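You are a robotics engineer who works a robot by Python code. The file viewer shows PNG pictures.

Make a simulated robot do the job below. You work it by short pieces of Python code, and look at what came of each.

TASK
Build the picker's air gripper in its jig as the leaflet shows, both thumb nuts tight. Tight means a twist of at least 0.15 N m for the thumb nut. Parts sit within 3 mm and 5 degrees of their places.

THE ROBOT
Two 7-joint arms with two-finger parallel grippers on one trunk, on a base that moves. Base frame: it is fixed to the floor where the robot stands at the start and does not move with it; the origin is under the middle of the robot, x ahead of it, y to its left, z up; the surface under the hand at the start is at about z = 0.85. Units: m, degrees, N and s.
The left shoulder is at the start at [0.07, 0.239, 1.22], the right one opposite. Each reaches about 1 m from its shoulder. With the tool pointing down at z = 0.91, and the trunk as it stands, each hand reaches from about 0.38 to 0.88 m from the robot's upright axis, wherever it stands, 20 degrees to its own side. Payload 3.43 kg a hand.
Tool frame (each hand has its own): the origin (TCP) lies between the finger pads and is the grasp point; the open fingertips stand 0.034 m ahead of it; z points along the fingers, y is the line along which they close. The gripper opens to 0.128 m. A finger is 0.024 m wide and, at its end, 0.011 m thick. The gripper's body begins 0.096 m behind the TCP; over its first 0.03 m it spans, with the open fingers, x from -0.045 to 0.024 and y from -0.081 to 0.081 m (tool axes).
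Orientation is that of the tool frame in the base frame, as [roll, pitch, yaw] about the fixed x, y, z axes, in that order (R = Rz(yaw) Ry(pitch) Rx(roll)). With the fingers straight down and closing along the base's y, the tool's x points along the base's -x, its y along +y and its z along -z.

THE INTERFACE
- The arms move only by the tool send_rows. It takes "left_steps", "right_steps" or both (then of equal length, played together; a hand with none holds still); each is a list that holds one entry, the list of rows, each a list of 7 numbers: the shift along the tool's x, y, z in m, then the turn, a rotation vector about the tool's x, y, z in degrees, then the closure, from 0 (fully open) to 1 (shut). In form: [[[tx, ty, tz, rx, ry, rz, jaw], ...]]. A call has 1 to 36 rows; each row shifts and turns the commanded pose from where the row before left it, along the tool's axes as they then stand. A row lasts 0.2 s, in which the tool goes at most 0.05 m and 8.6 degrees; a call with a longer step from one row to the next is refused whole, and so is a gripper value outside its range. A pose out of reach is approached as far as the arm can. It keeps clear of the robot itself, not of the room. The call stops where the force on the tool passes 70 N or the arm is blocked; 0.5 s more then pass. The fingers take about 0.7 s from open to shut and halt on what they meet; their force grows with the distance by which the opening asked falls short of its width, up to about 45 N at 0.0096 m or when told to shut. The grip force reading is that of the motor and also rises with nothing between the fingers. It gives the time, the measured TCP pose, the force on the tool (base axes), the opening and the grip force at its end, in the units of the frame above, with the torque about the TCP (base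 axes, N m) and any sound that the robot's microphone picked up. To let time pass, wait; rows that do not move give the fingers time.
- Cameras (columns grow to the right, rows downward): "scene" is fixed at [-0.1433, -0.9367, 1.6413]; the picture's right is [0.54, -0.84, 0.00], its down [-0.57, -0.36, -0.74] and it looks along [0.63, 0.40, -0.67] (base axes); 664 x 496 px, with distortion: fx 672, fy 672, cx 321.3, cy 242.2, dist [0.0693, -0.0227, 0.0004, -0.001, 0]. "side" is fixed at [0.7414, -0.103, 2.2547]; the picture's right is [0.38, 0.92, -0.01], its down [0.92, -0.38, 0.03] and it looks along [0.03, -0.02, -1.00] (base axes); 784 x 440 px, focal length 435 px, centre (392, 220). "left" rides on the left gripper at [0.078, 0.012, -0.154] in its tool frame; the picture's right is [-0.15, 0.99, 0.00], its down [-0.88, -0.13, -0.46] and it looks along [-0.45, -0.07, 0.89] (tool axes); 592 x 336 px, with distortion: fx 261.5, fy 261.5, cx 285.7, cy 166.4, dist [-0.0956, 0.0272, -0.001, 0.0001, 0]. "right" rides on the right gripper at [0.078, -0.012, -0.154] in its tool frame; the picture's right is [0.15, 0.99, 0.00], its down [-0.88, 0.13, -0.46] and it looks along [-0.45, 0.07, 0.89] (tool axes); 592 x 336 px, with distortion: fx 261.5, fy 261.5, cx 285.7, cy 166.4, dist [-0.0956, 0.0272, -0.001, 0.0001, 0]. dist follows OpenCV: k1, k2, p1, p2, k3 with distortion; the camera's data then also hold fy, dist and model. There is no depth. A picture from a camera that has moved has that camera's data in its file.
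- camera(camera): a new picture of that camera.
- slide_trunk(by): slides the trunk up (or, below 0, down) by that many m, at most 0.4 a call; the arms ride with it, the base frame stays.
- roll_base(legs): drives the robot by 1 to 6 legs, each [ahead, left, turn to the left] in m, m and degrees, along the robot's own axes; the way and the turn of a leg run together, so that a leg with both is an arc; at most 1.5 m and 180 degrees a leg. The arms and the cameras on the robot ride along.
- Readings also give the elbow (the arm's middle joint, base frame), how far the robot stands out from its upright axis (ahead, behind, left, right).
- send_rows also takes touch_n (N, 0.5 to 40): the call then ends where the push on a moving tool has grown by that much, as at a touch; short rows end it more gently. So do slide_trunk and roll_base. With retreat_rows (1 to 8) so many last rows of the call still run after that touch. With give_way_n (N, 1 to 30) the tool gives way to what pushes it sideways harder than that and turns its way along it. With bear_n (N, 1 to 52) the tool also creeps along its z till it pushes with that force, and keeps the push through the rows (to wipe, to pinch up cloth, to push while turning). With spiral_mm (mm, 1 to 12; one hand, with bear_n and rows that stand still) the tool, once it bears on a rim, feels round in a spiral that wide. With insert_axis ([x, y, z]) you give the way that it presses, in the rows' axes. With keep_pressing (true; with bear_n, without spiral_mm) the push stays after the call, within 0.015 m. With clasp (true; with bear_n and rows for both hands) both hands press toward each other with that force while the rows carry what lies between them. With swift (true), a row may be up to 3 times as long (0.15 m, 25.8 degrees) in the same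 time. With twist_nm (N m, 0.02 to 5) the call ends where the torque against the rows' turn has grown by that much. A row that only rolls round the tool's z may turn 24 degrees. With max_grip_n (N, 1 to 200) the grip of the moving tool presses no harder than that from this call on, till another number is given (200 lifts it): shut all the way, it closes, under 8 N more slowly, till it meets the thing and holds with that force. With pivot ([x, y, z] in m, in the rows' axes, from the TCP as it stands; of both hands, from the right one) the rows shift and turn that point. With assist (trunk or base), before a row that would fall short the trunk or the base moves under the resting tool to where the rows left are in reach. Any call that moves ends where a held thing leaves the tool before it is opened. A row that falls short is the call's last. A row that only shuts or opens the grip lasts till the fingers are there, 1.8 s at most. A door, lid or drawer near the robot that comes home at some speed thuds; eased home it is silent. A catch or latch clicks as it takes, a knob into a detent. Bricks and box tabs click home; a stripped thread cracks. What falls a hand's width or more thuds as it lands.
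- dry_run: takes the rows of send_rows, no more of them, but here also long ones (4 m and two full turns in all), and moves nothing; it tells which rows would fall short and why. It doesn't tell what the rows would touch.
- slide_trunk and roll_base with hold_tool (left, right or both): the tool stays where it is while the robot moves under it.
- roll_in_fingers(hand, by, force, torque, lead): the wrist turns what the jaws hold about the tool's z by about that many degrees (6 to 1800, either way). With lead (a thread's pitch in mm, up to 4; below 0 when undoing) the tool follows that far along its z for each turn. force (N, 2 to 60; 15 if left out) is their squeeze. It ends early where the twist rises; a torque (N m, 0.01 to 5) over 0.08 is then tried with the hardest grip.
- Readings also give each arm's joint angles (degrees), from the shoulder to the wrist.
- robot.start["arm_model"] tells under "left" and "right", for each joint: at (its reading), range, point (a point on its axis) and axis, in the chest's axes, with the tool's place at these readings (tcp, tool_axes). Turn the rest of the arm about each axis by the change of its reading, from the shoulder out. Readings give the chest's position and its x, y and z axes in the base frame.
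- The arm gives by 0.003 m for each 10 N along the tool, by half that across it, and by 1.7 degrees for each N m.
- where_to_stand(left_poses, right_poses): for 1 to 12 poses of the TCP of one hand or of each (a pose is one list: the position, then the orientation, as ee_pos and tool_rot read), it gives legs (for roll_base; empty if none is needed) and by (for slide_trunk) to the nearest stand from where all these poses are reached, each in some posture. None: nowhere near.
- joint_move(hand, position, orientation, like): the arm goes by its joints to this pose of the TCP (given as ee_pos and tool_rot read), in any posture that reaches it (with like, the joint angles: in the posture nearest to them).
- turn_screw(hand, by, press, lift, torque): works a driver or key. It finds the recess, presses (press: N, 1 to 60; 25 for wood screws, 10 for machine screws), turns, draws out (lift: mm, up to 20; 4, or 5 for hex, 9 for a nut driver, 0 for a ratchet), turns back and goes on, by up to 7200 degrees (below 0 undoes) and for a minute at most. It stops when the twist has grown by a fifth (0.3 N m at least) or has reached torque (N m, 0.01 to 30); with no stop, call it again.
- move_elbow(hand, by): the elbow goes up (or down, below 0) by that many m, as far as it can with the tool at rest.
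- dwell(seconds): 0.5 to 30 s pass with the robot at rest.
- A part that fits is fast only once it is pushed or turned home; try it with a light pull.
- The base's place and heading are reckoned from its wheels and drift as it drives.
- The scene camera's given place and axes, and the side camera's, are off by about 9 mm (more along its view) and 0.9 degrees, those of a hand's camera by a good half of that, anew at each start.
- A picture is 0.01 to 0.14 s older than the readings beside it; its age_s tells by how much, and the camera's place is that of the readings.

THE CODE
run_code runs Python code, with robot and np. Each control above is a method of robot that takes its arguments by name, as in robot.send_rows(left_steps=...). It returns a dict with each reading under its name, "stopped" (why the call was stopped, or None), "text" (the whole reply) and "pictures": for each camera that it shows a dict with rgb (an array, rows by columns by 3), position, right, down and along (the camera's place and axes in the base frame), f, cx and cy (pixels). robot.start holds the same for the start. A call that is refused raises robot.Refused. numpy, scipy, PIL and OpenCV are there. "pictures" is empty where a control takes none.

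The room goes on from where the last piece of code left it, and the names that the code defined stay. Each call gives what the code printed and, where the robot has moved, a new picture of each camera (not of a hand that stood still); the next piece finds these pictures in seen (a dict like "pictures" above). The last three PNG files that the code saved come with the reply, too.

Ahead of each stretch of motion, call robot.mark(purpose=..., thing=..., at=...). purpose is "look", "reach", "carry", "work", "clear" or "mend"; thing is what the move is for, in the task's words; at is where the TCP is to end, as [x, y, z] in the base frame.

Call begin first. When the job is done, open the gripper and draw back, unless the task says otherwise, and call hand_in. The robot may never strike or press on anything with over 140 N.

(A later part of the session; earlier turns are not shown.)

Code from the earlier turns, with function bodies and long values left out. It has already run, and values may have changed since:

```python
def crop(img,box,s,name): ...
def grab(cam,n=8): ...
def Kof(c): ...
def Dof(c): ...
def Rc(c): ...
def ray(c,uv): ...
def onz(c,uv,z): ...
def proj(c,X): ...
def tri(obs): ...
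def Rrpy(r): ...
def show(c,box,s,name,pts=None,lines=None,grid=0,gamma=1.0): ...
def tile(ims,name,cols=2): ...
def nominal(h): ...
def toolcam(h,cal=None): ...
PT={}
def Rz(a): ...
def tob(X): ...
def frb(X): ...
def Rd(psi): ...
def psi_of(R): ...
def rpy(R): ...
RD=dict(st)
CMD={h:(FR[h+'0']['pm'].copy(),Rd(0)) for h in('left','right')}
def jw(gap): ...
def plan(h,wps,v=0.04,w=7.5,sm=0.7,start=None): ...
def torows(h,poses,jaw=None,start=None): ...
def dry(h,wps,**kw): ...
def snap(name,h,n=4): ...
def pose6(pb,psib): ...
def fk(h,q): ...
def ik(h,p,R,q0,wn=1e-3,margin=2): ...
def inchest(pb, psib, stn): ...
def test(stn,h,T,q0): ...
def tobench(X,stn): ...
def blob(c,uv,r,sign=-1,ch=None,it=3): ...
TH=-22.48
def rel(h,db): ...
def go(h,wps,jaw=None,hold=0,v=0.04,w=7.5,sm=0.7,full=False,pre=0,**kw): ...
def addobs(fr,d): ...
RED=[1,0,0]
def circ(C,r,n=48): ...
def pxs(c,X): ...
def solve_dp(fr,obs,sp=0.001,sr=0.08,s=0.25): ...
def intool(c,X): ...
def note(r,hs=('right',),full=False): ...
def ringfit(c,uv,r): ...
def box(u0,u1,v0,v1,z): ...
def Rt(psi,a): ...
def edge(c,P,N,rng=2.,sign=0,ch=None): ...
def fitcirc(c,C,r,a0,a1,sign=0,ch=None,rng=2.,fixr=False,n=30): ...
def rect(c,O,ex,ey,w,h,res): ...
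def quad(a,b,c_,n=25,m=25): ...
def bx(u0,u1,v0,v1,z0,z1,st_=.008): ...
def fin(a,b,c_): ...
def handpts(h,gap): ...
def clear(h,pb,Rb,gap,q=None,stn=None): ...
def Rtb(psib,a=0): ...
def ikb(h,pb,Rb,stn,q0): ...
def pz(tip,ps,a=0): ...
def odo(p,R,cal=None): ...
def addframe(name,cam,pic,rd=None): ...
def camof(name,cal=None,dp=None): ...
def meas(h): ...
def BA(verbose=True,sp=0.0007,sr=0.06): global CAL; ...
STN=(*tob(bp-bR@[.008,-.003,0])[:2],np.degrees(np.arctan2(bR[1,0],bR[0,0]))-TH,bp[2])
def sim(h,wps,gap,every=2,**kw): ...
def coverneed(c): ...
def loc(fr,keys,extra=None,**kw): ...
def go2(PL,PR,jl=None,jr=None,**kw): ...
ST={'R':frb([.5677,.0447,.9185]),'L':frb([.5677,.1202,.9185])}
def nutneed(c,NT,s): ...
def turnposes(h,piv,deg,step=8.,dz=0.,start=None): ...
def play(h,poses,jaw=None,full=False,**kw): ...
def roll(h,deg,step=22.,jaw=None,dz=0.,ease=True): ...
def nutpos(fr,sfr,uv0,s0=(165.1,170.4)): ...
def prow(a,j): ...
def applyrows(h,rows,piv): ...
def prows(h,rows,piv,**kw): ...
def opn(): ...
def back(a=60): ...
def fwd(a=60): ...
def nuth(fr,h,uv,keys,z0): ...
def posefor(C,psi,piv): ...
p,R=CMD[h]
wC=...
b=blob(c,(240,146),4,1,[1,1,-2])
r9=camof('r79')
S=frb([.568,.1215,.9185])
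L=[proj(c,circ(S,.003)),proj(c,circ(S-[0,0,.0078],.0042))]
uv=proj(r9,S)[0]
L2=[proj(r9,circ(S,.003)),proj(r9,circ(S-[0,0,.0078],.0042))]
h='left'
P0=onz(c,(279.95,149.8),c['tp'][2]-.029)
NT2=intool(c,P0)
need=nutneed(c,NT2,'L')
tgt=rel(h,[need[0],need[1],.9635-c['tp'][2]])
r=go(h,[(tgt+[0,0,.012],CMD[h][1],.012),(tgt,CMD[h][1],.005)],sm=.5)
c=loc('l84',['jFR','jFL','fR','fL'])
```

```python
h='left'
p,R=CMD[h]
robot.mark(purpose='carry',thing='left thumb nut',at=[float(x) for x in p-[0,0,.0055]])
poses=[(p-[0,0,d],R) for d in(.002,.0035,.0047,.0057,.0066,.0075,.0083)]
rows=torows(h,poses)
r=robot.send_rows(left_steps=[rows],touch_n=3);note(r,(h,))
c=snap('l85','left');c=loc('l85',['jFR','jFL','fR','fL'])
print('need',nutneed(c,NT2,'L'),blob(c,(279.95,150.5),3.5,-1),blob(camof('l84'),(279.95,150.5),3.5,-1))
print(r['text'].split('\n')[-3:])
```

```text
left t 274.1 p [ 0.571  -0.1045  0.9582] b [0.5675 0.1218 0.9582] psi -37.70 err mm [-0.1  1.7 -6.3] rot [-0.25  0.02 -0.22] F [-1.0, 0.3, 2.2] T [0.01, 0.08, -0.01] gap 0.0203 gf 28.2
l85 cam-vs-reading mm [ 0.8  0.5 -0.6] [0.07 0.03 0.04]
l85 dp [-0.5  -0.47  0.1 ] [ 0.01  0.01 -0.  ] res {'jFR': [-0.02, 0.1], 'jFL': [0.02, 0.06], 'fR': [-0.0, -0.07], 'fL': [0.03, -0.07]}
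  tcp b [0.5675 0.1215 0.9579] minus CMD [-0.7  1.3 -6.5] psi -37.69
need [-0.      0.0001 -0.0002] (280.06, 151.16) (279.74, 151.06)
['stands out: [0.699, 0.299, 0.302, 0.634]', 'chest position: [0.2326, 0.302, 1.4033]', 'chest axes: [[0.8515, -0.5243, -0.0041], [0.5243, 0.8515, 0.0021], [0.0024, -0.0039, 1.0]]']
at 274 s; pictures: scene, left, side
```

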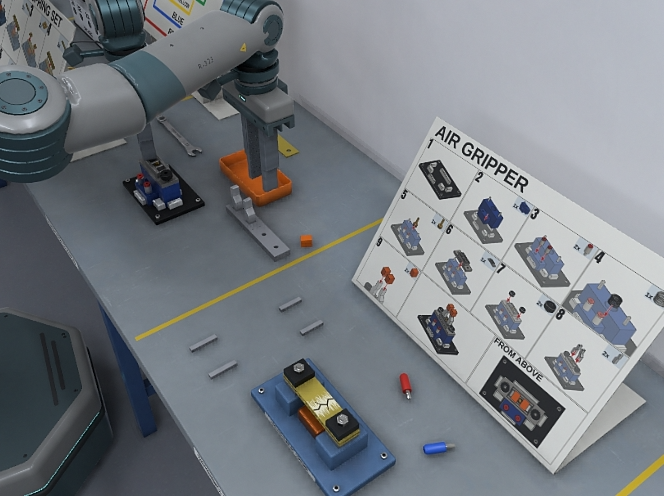

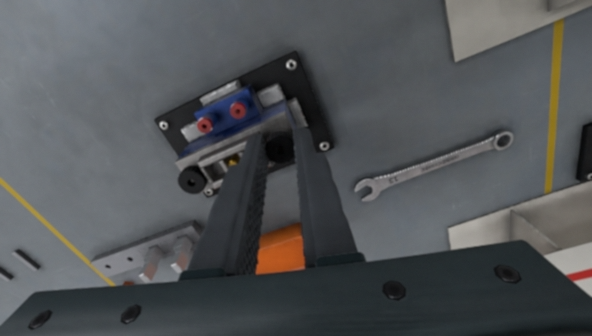

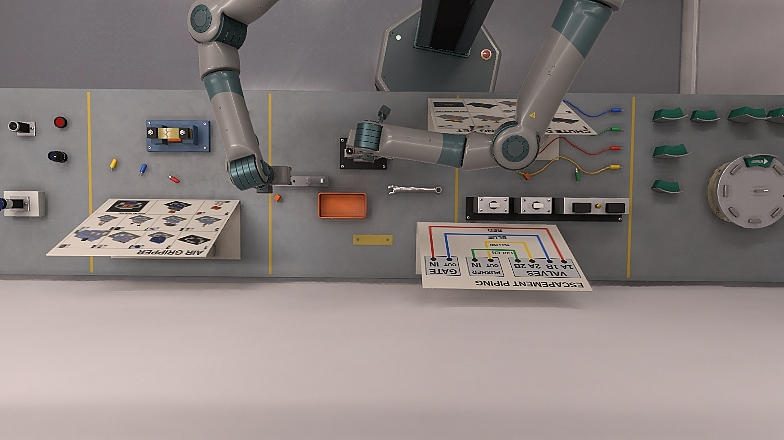

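```python
h='left'
CMD[h]=poses[-1]
robot.mark(purpose='work',thing='left thumb nut',at=[float(x) for x in CMD[h][0]])
P=roll(h,210,16)
r=play(h,P,bear_n=5,twist_nm=.2)
print(r.get('stopped'),r['left_joint angles'],r['left_elbow'])
c=snap('l86','left');addframe('s86','scene',grab('scene'))
show(c,(190,40,380,240),5,'a.png',gamma=.6,grid=10,pts=[proj(c,PT[k])[0] for k in('jFR','jFL','jBR','jBL','fR','fL')]+[proj(c,ST['L'])[0]])
show(camof('s86'),(125,130,185,190),14,'b.png',gamma=.55,grid=10)
```

```text
left t 277.7 p [ 0.5715 -0.1047  0.9582] b [0.5681 0.1218 0.9582] psi 112.30 err mm [0.4 1.5 2. ] rot [-0.3  -0.14 -0.22] F [0.2, -2.1, 3.1] T [-0.09, 0.04, 0.06] gap 0.0202 gf 27.4
None [77.9, -7.6, -108.1, 80.2, 79.9, -71.7, -123.6] [0.717, 0.1862, 1.3055]
l86 cam-vs-reading mm [ 0.6  2.4 -0.1] [-0.11  0.13  0.03]
at 278 s; pictures: scene, left, side, a.png, b.png
```

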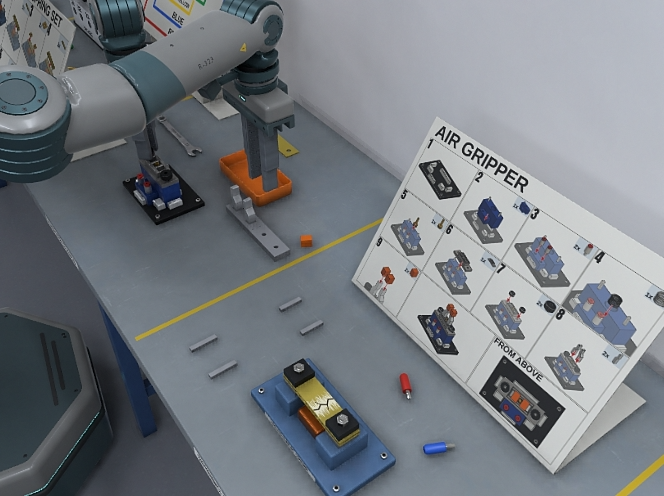

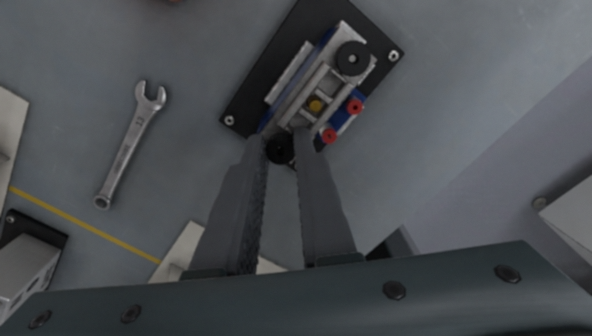

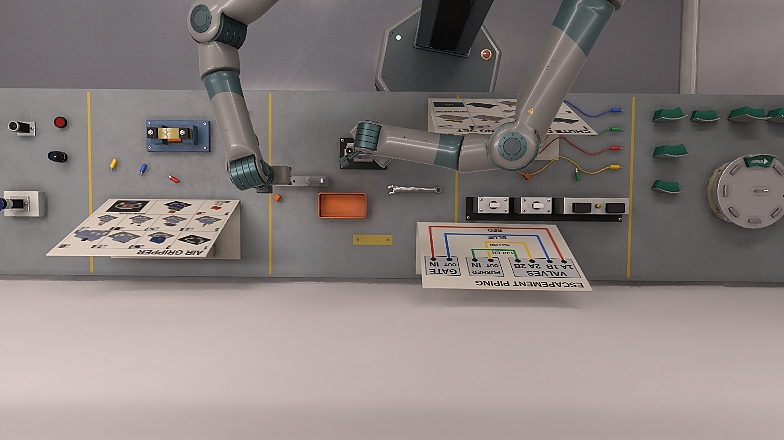

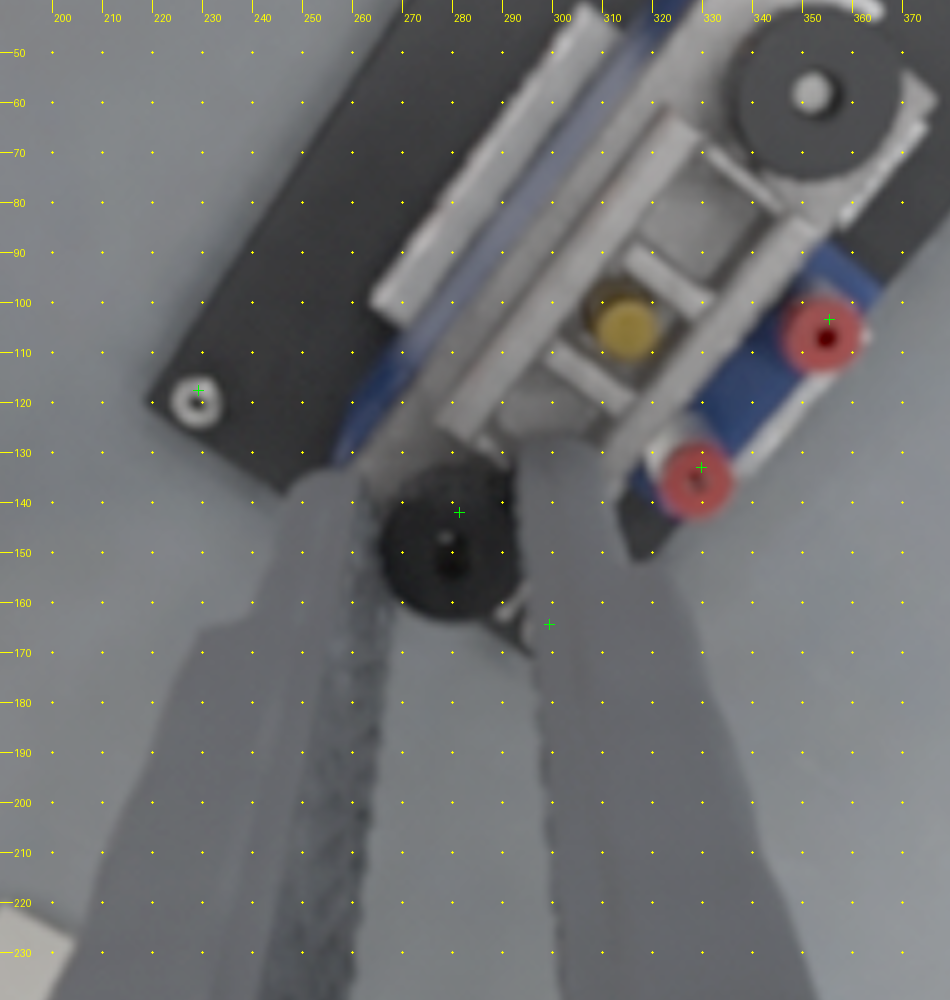

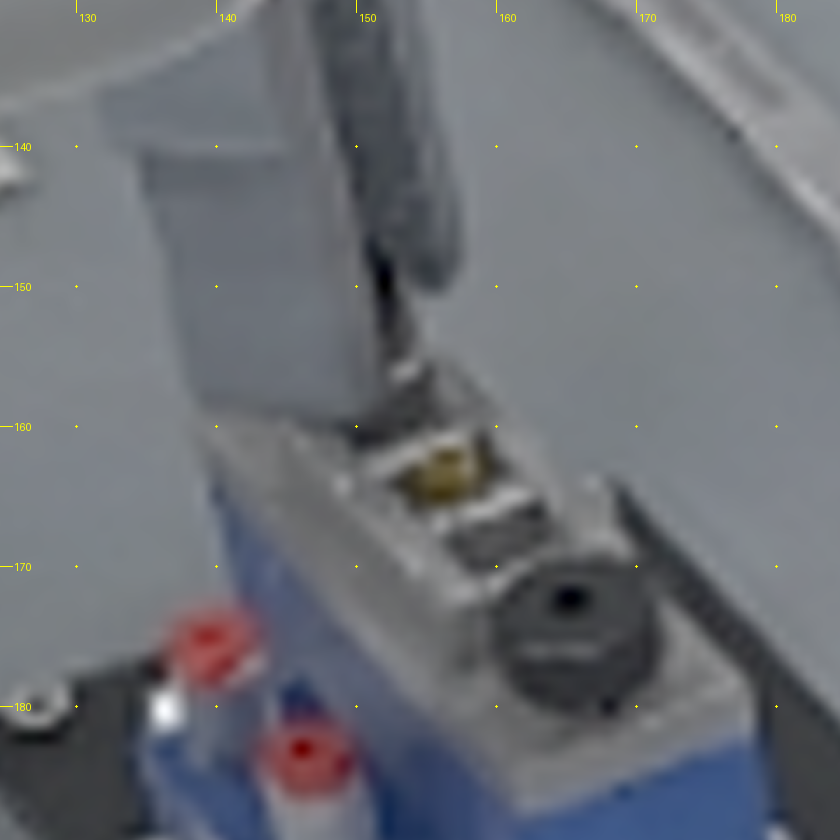

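```python
c=loc('l86',['jFR','jBL'])
for k in('fR','fL'):
    uv=proj(c,PT[k])[0];b=blob(c,blob(c,uv,8,1,[1,-.3,-.7],it=2),3,-1,RED,it=4);print(k,b,tob(onz(c,b,PT[k][2])),'was',tob(PT[k]))
print('nutR',tob(onz(c,(352.5,58.3),.924)),'pt',tob(onz(c,blob(c,(315,105),5,1,[1,1,-2]),.9235)))
tile([show(camof(f),(260,126,300,168),14,None,gamma=.4,grid=5) for f in('l82','l85','l86')],'a.png',3)
for f in('l85','l86'):
    cc=camof(f)
    for z in(.927,.928,.929):
        C,r_,s=fitcirc(cc,onz(cc,(280,150),z),.0107,psi_of(cc['tR'])-TH-50,psi_of(cc['tR'])-TH+40,0,fixr=True);print(f,z,tob(C),intool(cc,C),round(s,2))
print(r['text'])
```

```text
l86 dp [ 0.11 -2.85 -0.05] [-0.01 -0.02  0.13] res {'jFR': [0.08, 0.41], 'jBL': [-0.12, -0.3]}
  tcp b [0.5691 0.1204 0.9581] minus CMD [0.8 0.2 1.9] psi 112.44
fR (354.83, 107.12) [0.5365 0.0685 0.8995] was [0.5366 0.0688 0.8995]
fL (328.95, 135.76) [0.5373 0.0982 0.8992] was [0.5369 0.0987 0.8992]
nutR [0.5678 0.0454 0.924 ] pt [0.5678 0.0824 0.9235]
l85 0.927 [0.5683 0.121  0.927 ] [-0.0008 -0.0002  0.0309] 0.27
l85 0.928 [0.5678 0.1212 0.928 ] [-0.0003 -0.0001  0.0299] 0.26
l85 0.929 [0.5674 0.1214 0.929 ] [ 0.0002 -0.0001  0.0289] 0.26
l86 0.927 [0.5681 0.1219 0.927 ] [-0.002  -0.0003  0.031 ] 0.18
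l86 0.928 [0.5684 0.1215 0.928 ] [-0.0015 -0.0003  0.03  ] 0.18
l86 0.929 [0.5687 0.121  0.929 ] [-0.001  -0.0002  0.0291] 0.19
time: 277.7
left_ee_pos: [0.5745, -0.1045, 0.958]
left_tool_rot: [180.0, -0.3, -66.5]
left_force: [0.2, -2.1, 3.1]
left_ft_torque: [-0.09, 0.04, 0.06]
left_finger_gap: 0.0202
left_gripper_force: 27.4
left_joint angles: [77.9, -7.6, -108.1, 80.2, 79.9, -71.7, -123.6]
left_elbow: [0.717, 0.1862, 1.3055]
right_ee_pos: [0.5596, -0.3895, 1.0196]
right_tool_rot: [179.6, 0.1, 159.3]
right_force: [0.2, -0.2, -0.5]
right_ft_torque: [-0.02, -0.01, 0.01]
right_finger_gap: 0.0318
right_gripper_force: 0.1
right_joint angles: [56.5, 49.6, -57.7, 83.8, 68.6, -92.6, 16.6]
right_elbow: [0.2206, -0.3317, 1.253]
left joints allow a turn about the tool's z of: [40.0, -320.0]
trunk travel left (down, up): [-0.886, 0.054]
robot x, y, heading: [0.2311, 0.3097, -31.8]
stands out: [0.699, 0.299, 0.303, 0.635]
chest position: [0.2327, 0.3015, 1.4032]
chest axes: [[0.8515, -0.5244, -0.0043], [0.5244, 0.8515, 0.0023], [0.0025, -0.0042, 1.0]]
at 278 s; pictures: a.png
```

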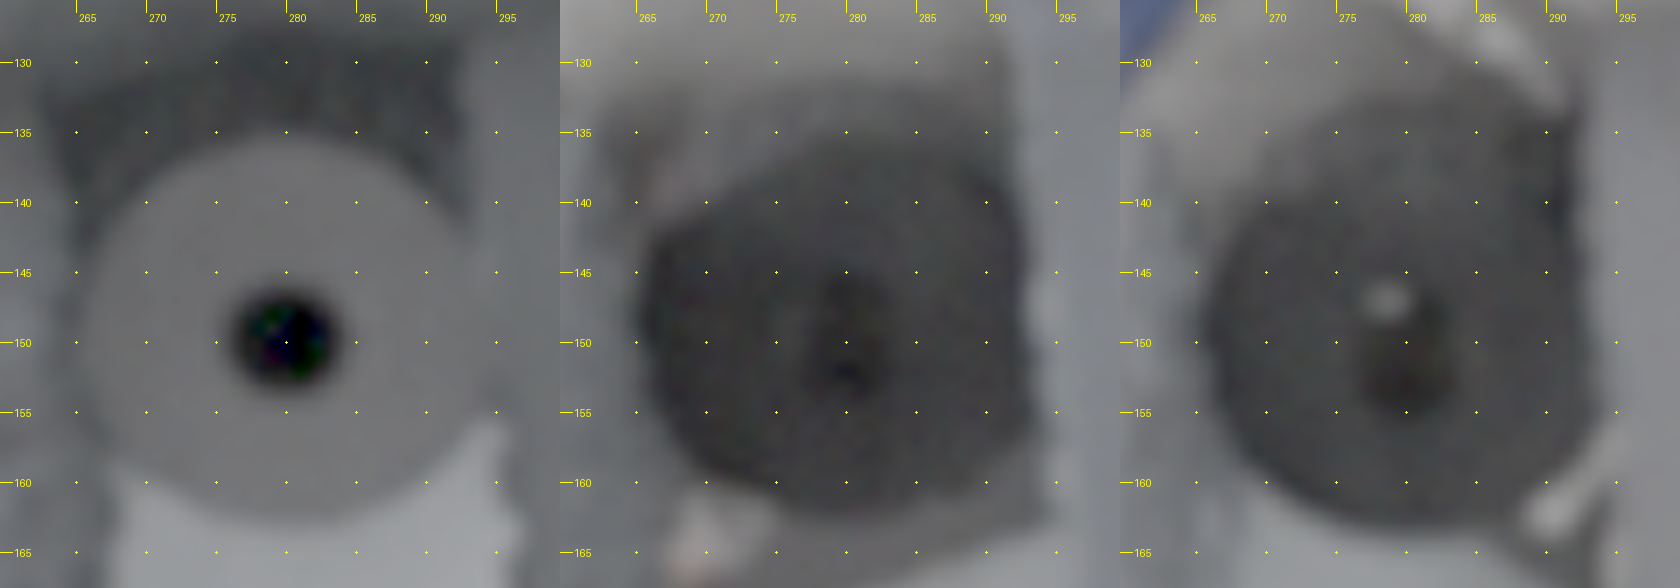

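```python
h='left'
p,R=CMD[h]
robot.mark(purpose='work',thing='left thumb nut',at=[float(x) for x in p+[0,0,.0027]])
r=play(h,[(p+[0,0,.0014],R),(p+[0,0,.0027],R),(p+[0,0,.0027],R),(p+[0,0,.0027],R),(p+[0,0,.0027],R)])
print(r.get('left_mean force'))
c=snap('l87','left');c=loc('l87',['jFR','jBL'])
```

```text
left t 278.7 p [ 0.5717 -0.1046  0.9608] b [0.5682 0.1219 0.9608] psi 112.40 err mm [0.6 1.6 1.9] rot [-0.26 -0.23 -0.12] F [-1.7, 0.0, 0.4] T [-0.02, 0.01, 0.01] gap 0.0202 gf 28.0
[-1.51, -0.91, -0.73]
l87 cam-vs-reading mm [ 0.2  0.8 -0.5] [-0.01  0.05  0.04]
l87 dp [-0.09 -1.7  -0.67] [-0.01 -0.01  0.05] res {'jFR': [0.07, 0.15], 'jBL': [-0.11, -0.08]}
  tcp b [0.5687 0.1207 0.9598] minus CMD [0.4 0.5 1. ] psi 112.46
at 279 s; pictures: scene, side
```

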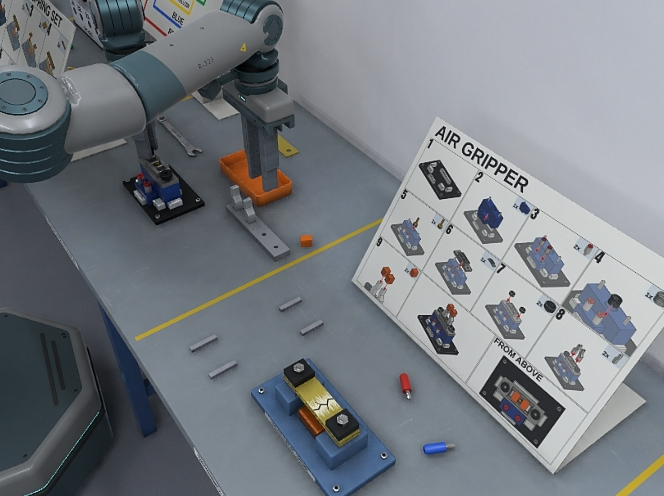

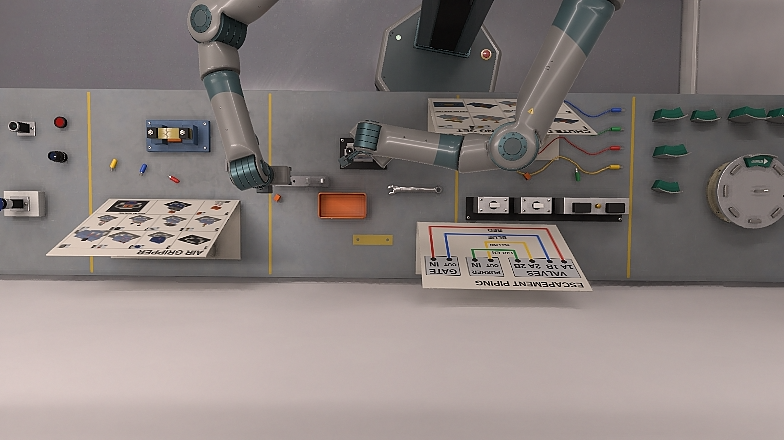

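```python
addframe('s87','scene',grab('scene'))
for f in('l86','l87'):
    c=camof(f);print(f,tob(c['tp']),c['tR'][:,2])
    for k in('fR','fL'):
        uv=proj(c,PT[k])[0];b=blob(c,blob(c,uv,8,1,[1,-.3,-.7],it=2),3,-1,RED,it=4);print('  ',k,b,tob(onz(c,b,PT[k][2])))
    b=blob(c,proj(c,frb([.5678,.0824,.9235]))[0],5,1,[1,1,-2]);print('   pt',b,tob(onz(c,b,.9235)))
    C,r_,s=fitcirc(c,onz(c,(280,151),c['tp'][2]-.029),.0107,psi_of(c['tR'])-TH-50,psi_of(c['tR'])-TH+40,0,fixr=True);print('   nut',tob(C),intool(c,C))
tile([show(camof(f),(250,100,340,170),9,None,gamma=.5,grid=10) for f in('l86','l87')]+[show(camof(f),(130,135,175,170),18,None,gamma=.55,grid=10) for f in('s86','s87')],'a.png',2)
```

```text
l86 [0.5691 0.1204 0.9581] [ 0.0015 -0.0063 -1.    ]
   fR (354.83, 107.12) [0.5365 0.0685 0.8995]
   fL (328.95, 135.76) [0.5373 0.0982 0.8992]
   pt (315.1, 105.08) [0.5678 0.0824 0.9235]
   nut [0.5687 0.121  0.9291] [-0.0009 -0.0002  0.029 ]
l87 [0.5687 0.1207 0.9598] [ 0.0037 -0.0049 -1.    ]
   fR (354.63, 105.93) [0.5364 0.0684 0.8995]
   fL (328.9, 134.62) [0.537  0.0983 0.8992]
   pt (315.2, 104.02) [0.5674 0.0824 0.9235]
   nut [0.5683 0.1214 0.9308] [-0.001  -0.0001  0.029 ]
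at 279 s; pictures: a.png
```

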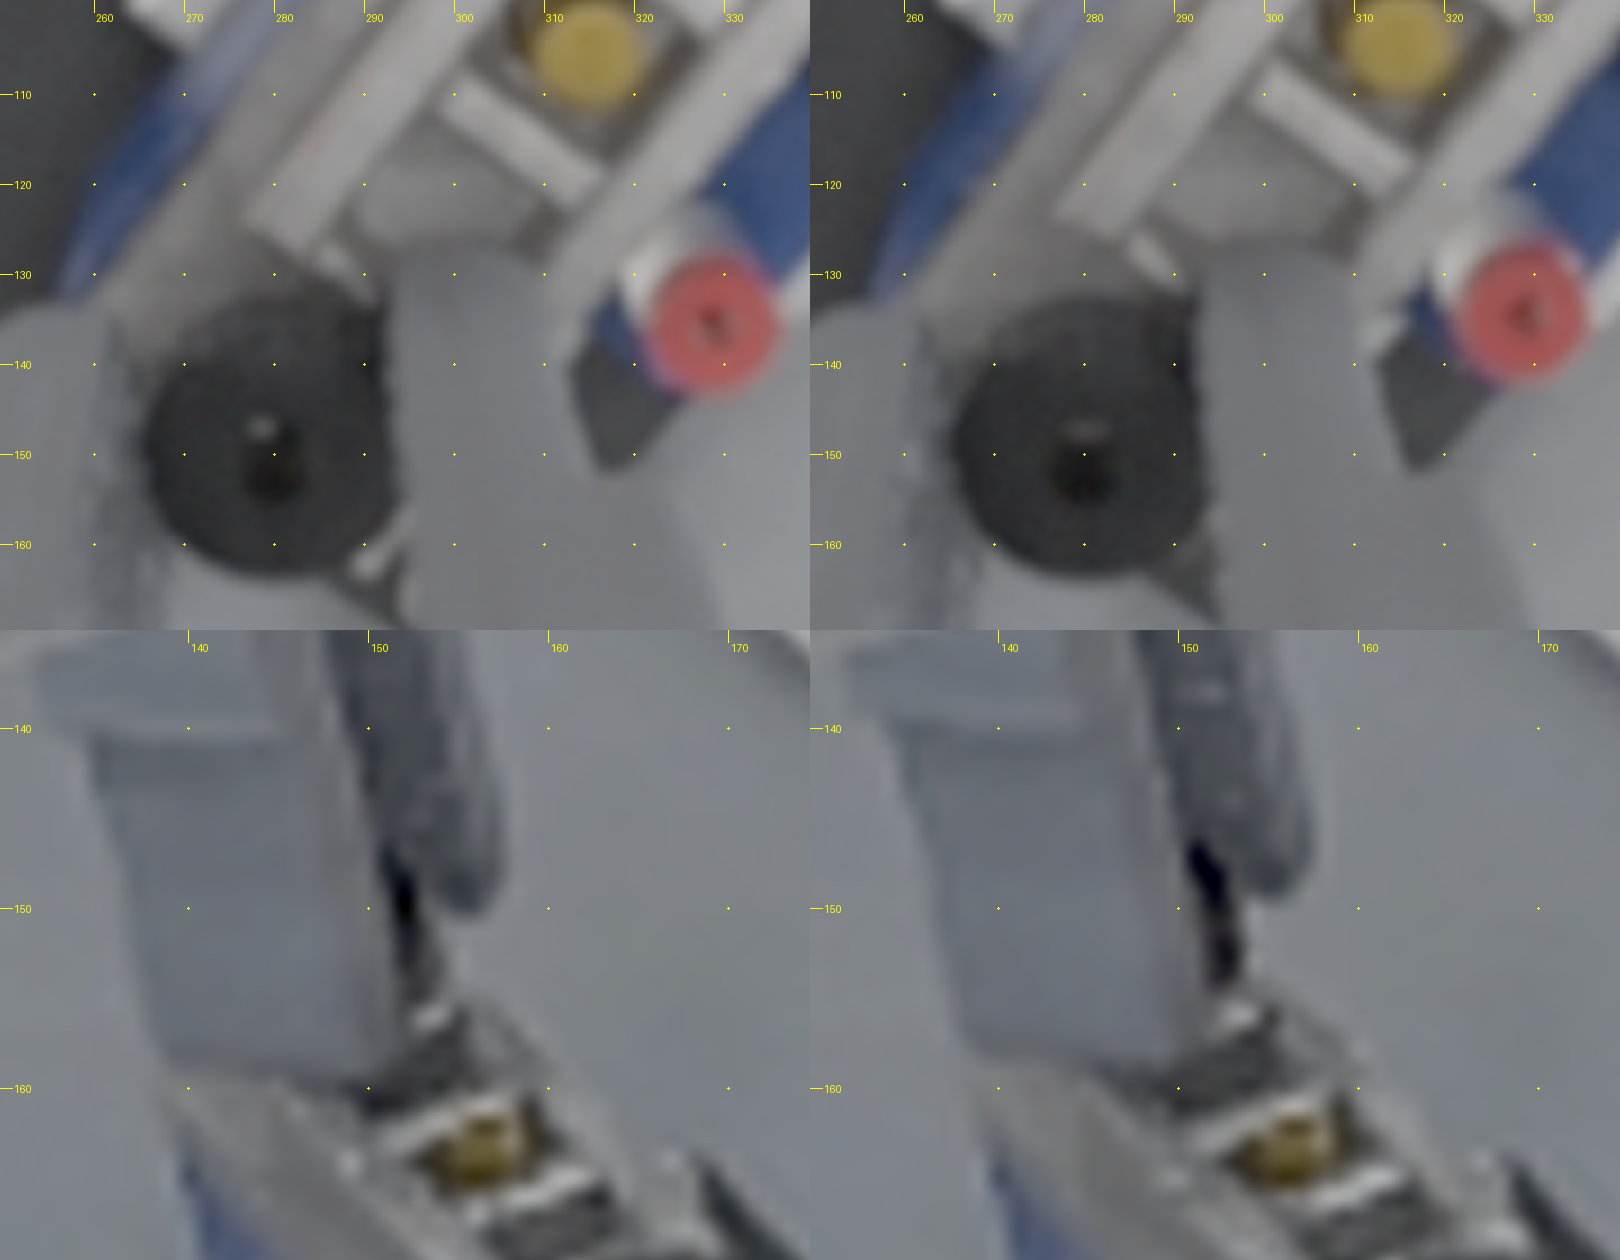

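```python
def fingerlines(c,gap):
    L=[]
    for s in(-1,1):
        y0,y1=s*gap/2,s*(gap/2+.011)
        L.append(np.array([[.012,y0,.034],[.012,y1,.034],[-.012,y1,.034],[-.012,y0,.034],[.012,y0,.034]])@c['tR'].T+c['tp'])
    return L
ims=[]
for hf,sf,gap,box in(('r74','s74',.0327,(145,150,190,190)),('r71','s71',.029,(145,150,190,190)),('l86','s86',.0202,(125,130,170,170)),('l87','s87',.0202,(125,130,170,170))):
    cs=camof(sf);L=[proj(cs,l) for l in fingerlines(camof(hf),gap)]
    ims.append(show(cs,box,18,None,gamma=.55,lines=L))
tile(ims,'a.png',2)
```

```text
at 279 s; pictures: a.png
```

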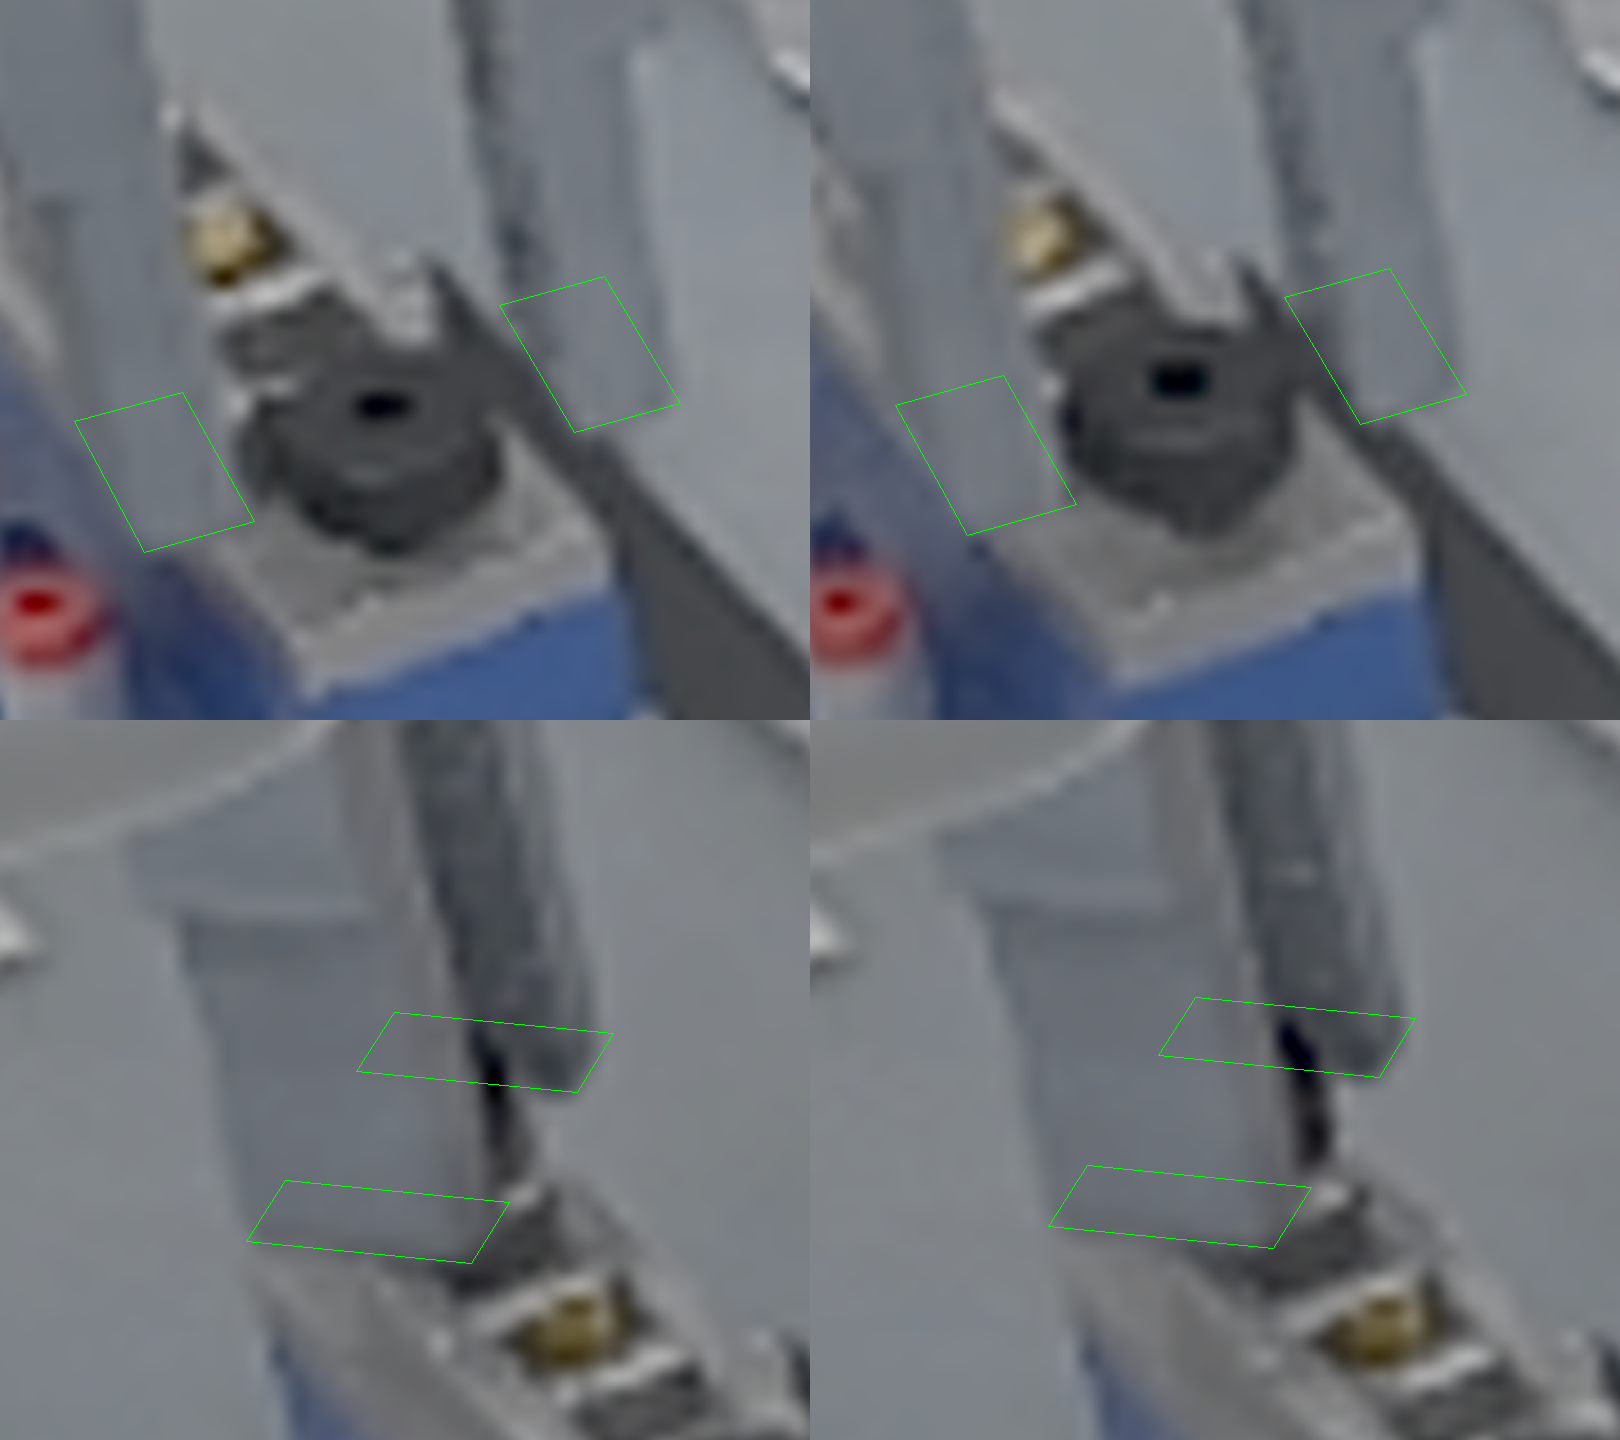

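```python
h='left'
p,R=CMD[h]
robot.mark(purpose='work',thing='left thumb nut',at=[float(x) for x in p])
lo=p+frb([-.0003,0,-.0022]);hi=p+frb([-.0003,.0002,0])
JO=jw(.028)
poses=[(lo,R),(lo,R),(lo,R),(hi,R)]
sv=CMD[h];CMD[h]=(hi,R);poses+=roll(h,-240,22);CMD[h]=sv
r=play(h,poses,jaw=[(2,JO)])
print(r['left_joint angles'],r['left_elbow'])
c=snap('l88','left');addframe('s88','scene',grab('scene'))
show(c,(190,40,380,240),5,'a.png',gamma=.6,grid=10,pts=[proj(c,PT[k])[0] for k in('jFR','jFL','jBR','jBL','fR','fL')]+[proj(c,ST['L'])[0]])
show(camof('s88'),(125,130,185,190),14,'b.png',gamma=.55,grid=10)
```

```text
left t 282.7 p [ 0.5713 -0.1047  0.9608] b [0.5679 0.1217 0.9608] psi -7.40 err mm [0.4 1.2 1.9] rot [ 0.03 -0.33  0.08] F [0.4, -0.8, -0.5] T [0.03, -0.01, 0.01] gap 0.0283 gf 0.0
[62.3, -5.7, -87.0, 80.0, 61.4, -90.7, 110.3] [0.6958, 0.2151, 1.2127]
l88 cam-vs-reading mm [ 1.3  0.9 -2. ] [0.02 0.04 0.05]
at 283 s; pictures: scene, left, side, a.png, b.png
```

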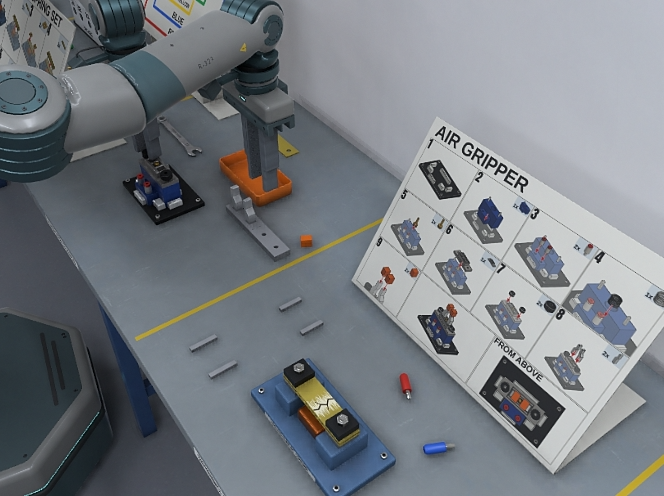

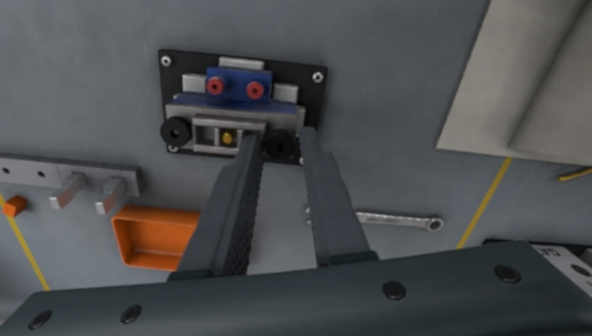

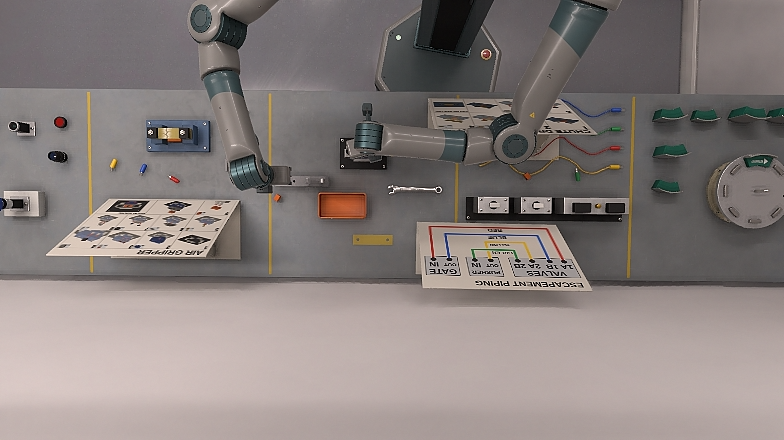

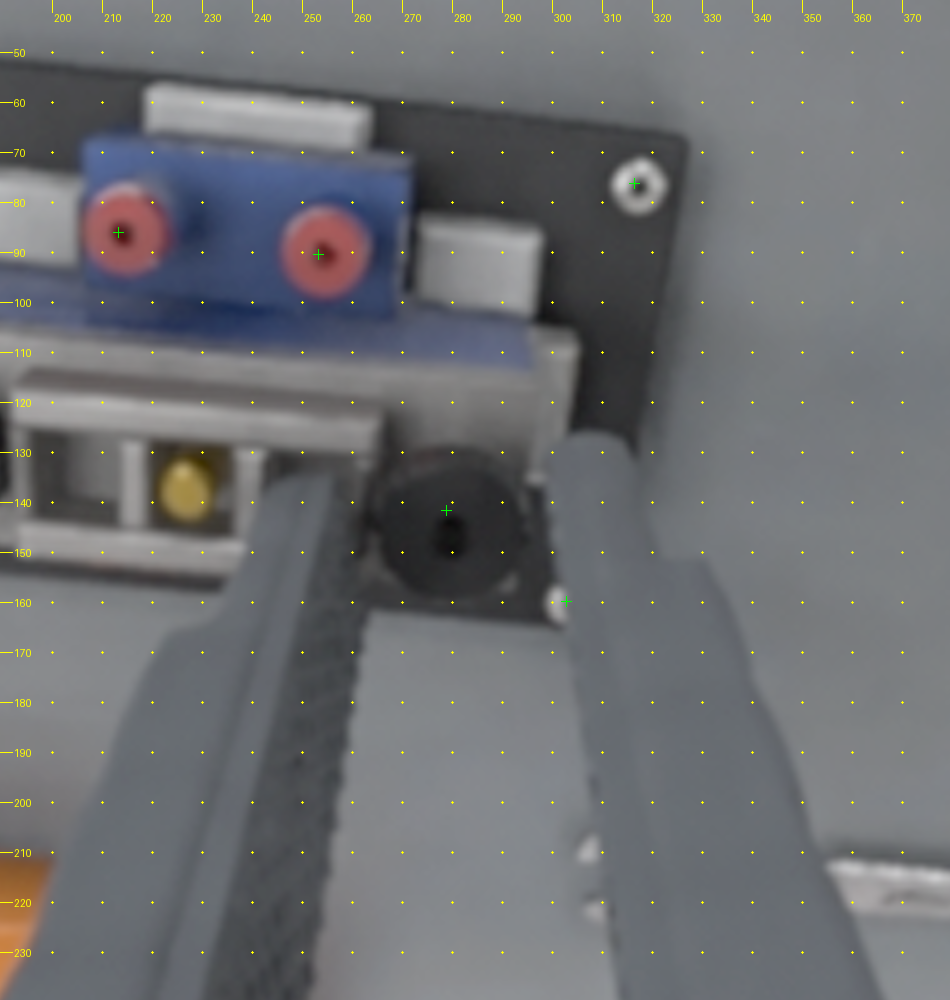

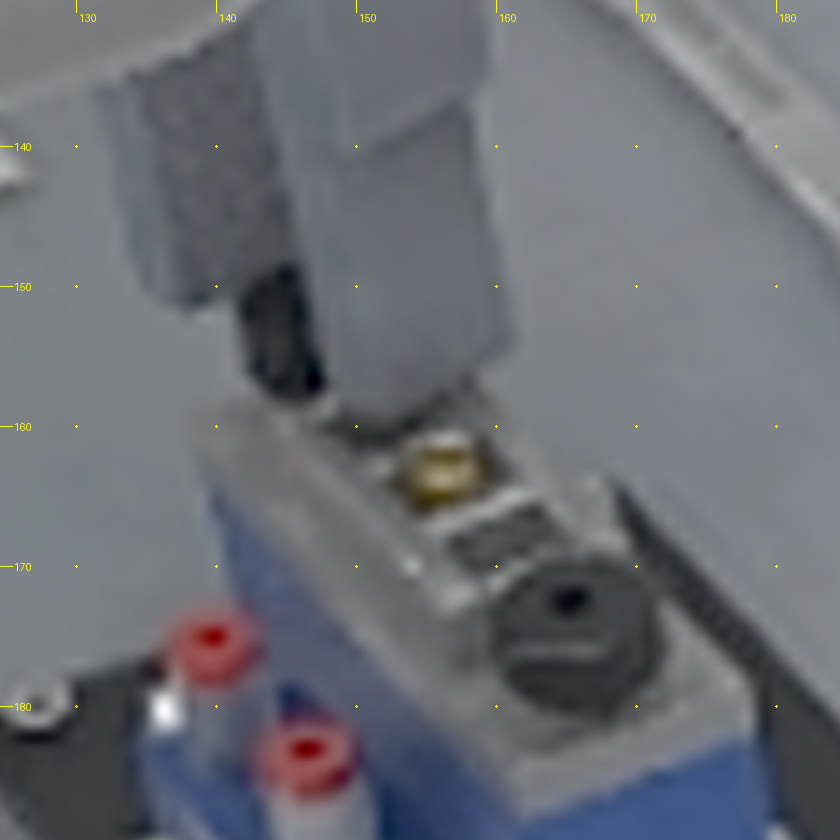

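```python
h='left'
c=loc('l88',['jFR','jFL','fR','fL'])
print(clear(h,tob(c['tp']),Rz(-TH)@c['tR'],.028,np.array(RD['left_joint angles']),STN))
for z in(.924,.926,.928,.930):
    C,r_,s=fitcirc(c,onz(c,(279.4,146.5),z),.0107,-50,70,0,fixr=True);print(z,tob(C),intool(c,C),round(s,2))
print('nutR',tob(onz(c,blob(c,(175.5,132),3,-1),.924)),'pt',tob(onz(c,blob(c,(227,137.5),5,1,[1,1,-2]),.9235)))
cs=camof('s88')
ims=[show(c,(260,122,300,166),16,None,gamma=.4,grid=5)]
for z in(.9285,.9245):
    X=onz(c,(279.4,146.5),z)
    ims.append(show(cs,(134,140,164,168),22,None,gamma=.55,lines=[proj(cs,circ(X,.0107)),proj(cs,circ(X-[0,0,.0095],.0107))]))
tile(ims,'a.png',3)
```

```text
l88 dp [-0.58 -0.53  0.26] [-0.03  0.07 -0.01] res {'jFR': [0.23, 0.4], 'jFL': [0.23, 0.3], 'fR': [-0.37, -0.16], 'fL': [-0.03, -0.43]}
  tcp b [0.568  0.1216 0.96  ] minus CMD [0.  1.2 1.2] psi -7.39
 | arm chute 36 q [ 62.  -6. -87.  80.  61. -91. 110.] elbow [0.56 0.46 1.21]
0.924 [0.5688 0.1213 0.924 ] [-0.0005 -0.0005  0.036 ] 0.12
0.926 [0.5678 0.1213 0.926 ] [ 0.0004 -0.0003  0.034 ] 0.12
0.928 [0.5668 0.1212 0.928 ] [ 0.0014 -0.0001  0.032 ] 0.12
0.93 [0.5658 0.1211 0.93  ] [0.0024 0.     0.03  ] 0.13
nutR [0.5681 0.0446 0.924 ] pt [0.5665 0.0831 0.9235]
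at 283 s; pictures: a.png
```

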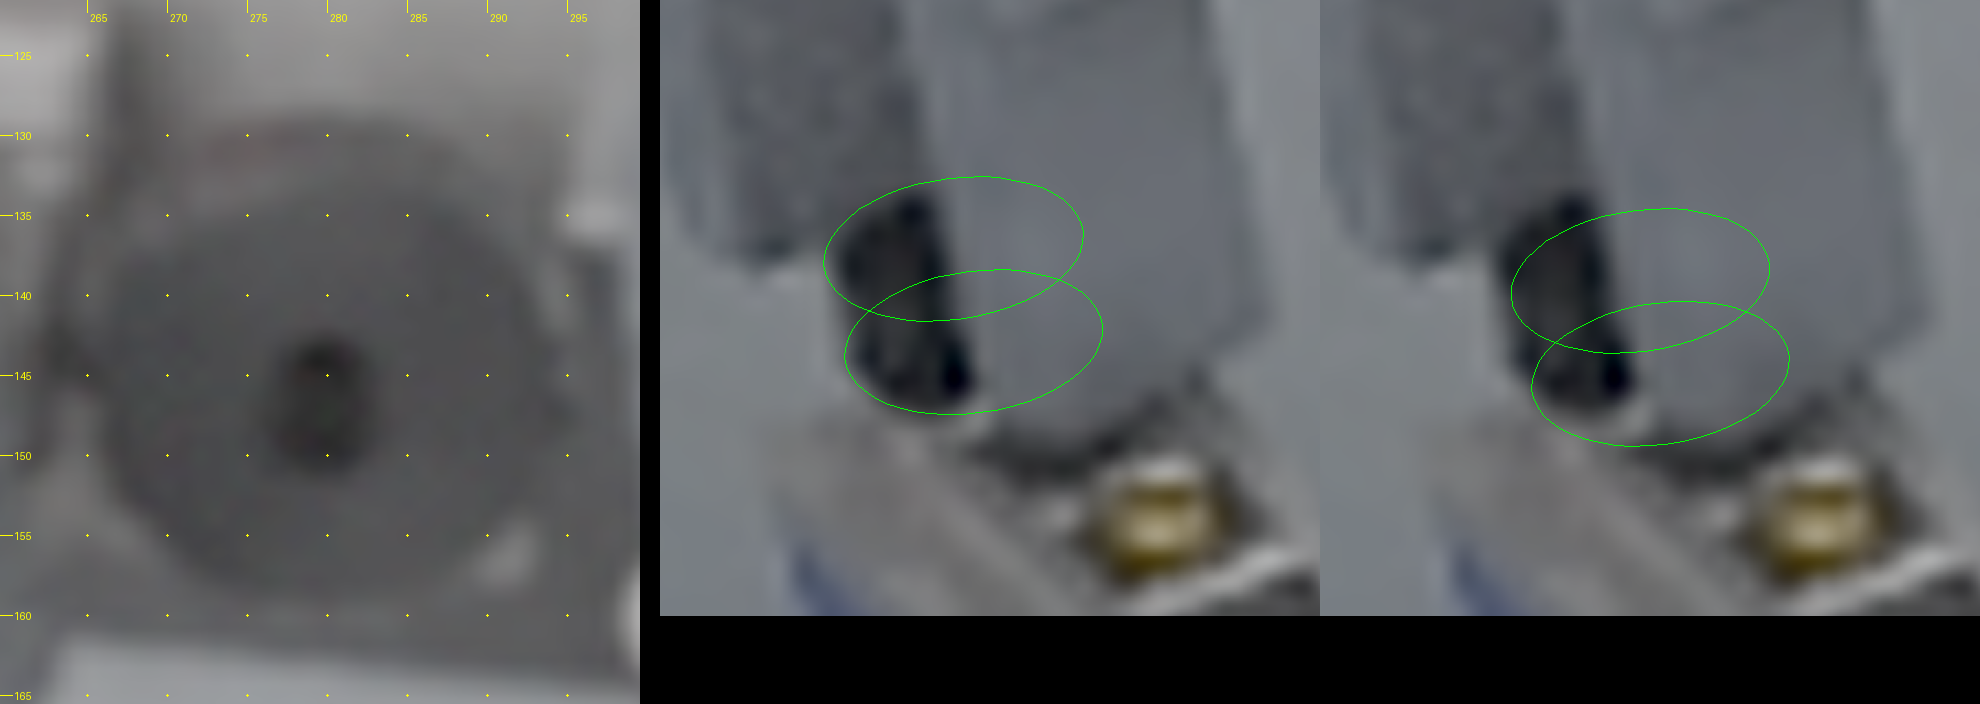

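```python
h='left'
p,R=CMD[h]
q=p+frb([-.0009,-.0002,-.0012])
robot.mark(purpose='work',thing='left thumb nut',at=[float(x) for x in q])
JH=jw(.0145)
r=play(h,[(q,R),(q,R),(q,R)],jaw=[(2,JH)])
c=snap('l89','left');c=loc('l89',['jFR','jFL','fR','fL'])
if r['left_finger_gap']>.019:
    r=play(h,roll(h,240,16),bear_n=6,twist_nm=.2)
    print(r.get('stopped'),r['left_joint angles'],r['left_elbow'])
    c=snap('l90','left');c=loc('l90',['jFR','jBL']);addframe('s90','scene',grab('scene'))
    tile([show(camof(f),(260,126,300,168),14,None,gamma=.4,grid=5) for f in('l89','l86','l90')],'a.png',3)
    for f in('l89','l90'):
        cc=camof(f)
        for z in(.926,.927,.928):
            C,r_,s=fitcirc(cc,onz(cc,(280,148),z),.0107,psi_of(cc['tR'])-TH-50,psi_of(cc['tR'])-TH+40,0,fixr=True);print(f,z,tob(C),intool(cc,C),round(s,2))
```

```text
left t 283.5 p [ 0.5727 -0.1037  0.958 ] b [0.5688 0.1231 0.958 ] psi -7.60 err mm [2.7 2.  0.3] rot [-0.11  0.09 -0.12] F [1.1, -0.8, 1.2] T [0.09, -0.06, 0.03] gap 0.0202 gf 26.9
l89 cam-vs-reading mm [-0.9 -0.1  0.7] [ 0.06 -0.05  0.11]
l89 dp [-1.21 -0.77  0.53] [ 0.    0.05 -0.03] res {'jFR': [0.06, 0.39], 'jFL': [0.02, 0.23], 'fR': [-0.17, -0.03], 'fL': [0.14, -0.61]}
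  tcp b [0.5676 0.1218 0.9589] minus CMD [0.5 1.5 1.2] psi -7.58
left t 287.6 p [ 0.5706 -0.103   0.9589] b [0.5666 0.123  0.9589] psi 112.50 err mm [0.6 2.8 1.2] rot [-0.16  0.03 -0.02] F [-0.4, 2.0, 8.5] T [-0.06, 0.0, 0.04] gap 0.0201 gf 26.6
None [75.5, -7.0, -105.1, 79.9, 77.6, -74.4, -124.2] [0.7137, 0.1889, 1.2915]
l90 cam-vs-reading mm [-0.  -0.3 -0.4] [-0.17  0.19  0.1 ]
l90 dp [ 0.18 -2.4  -0.48] [-0.   -0.02  0.26] res {'jFR': [0.16, 0.75], 'jBL': [-0.21, -0.51]}
  tcp b [0.5677 0.1207 0.9582] minus CMD [0.7 0.5 0.5] psi 112.80
l89 0.926 [0.5679 0.1214 0.926 ] [-0.0003 -0.0004  0.0329] 0.11
l89 0.927 [0.5674 0.1214 0.927 ] [ 0.0002 -0.0003  0.0319] 0.11
l89 0.928 [0.567  0.1213 0.928 ] [ 0.0006 -0.0003  0.0309] 0.58
l90 0.926 [0.5675 0.1211 0.926 ] [-0.0005 -0.0002  0.0322] 0.22
l90 0.927 [0.5678 0.1207 0.927 ] [-0.     -0.0001  0.0312] 0.22
l90 0.928 [0.5681 0.1203 0.928 ] [ 0.0005 -0.      0.0302] 0.23
at 288 s; pictures: scene, left, side, a.png
```

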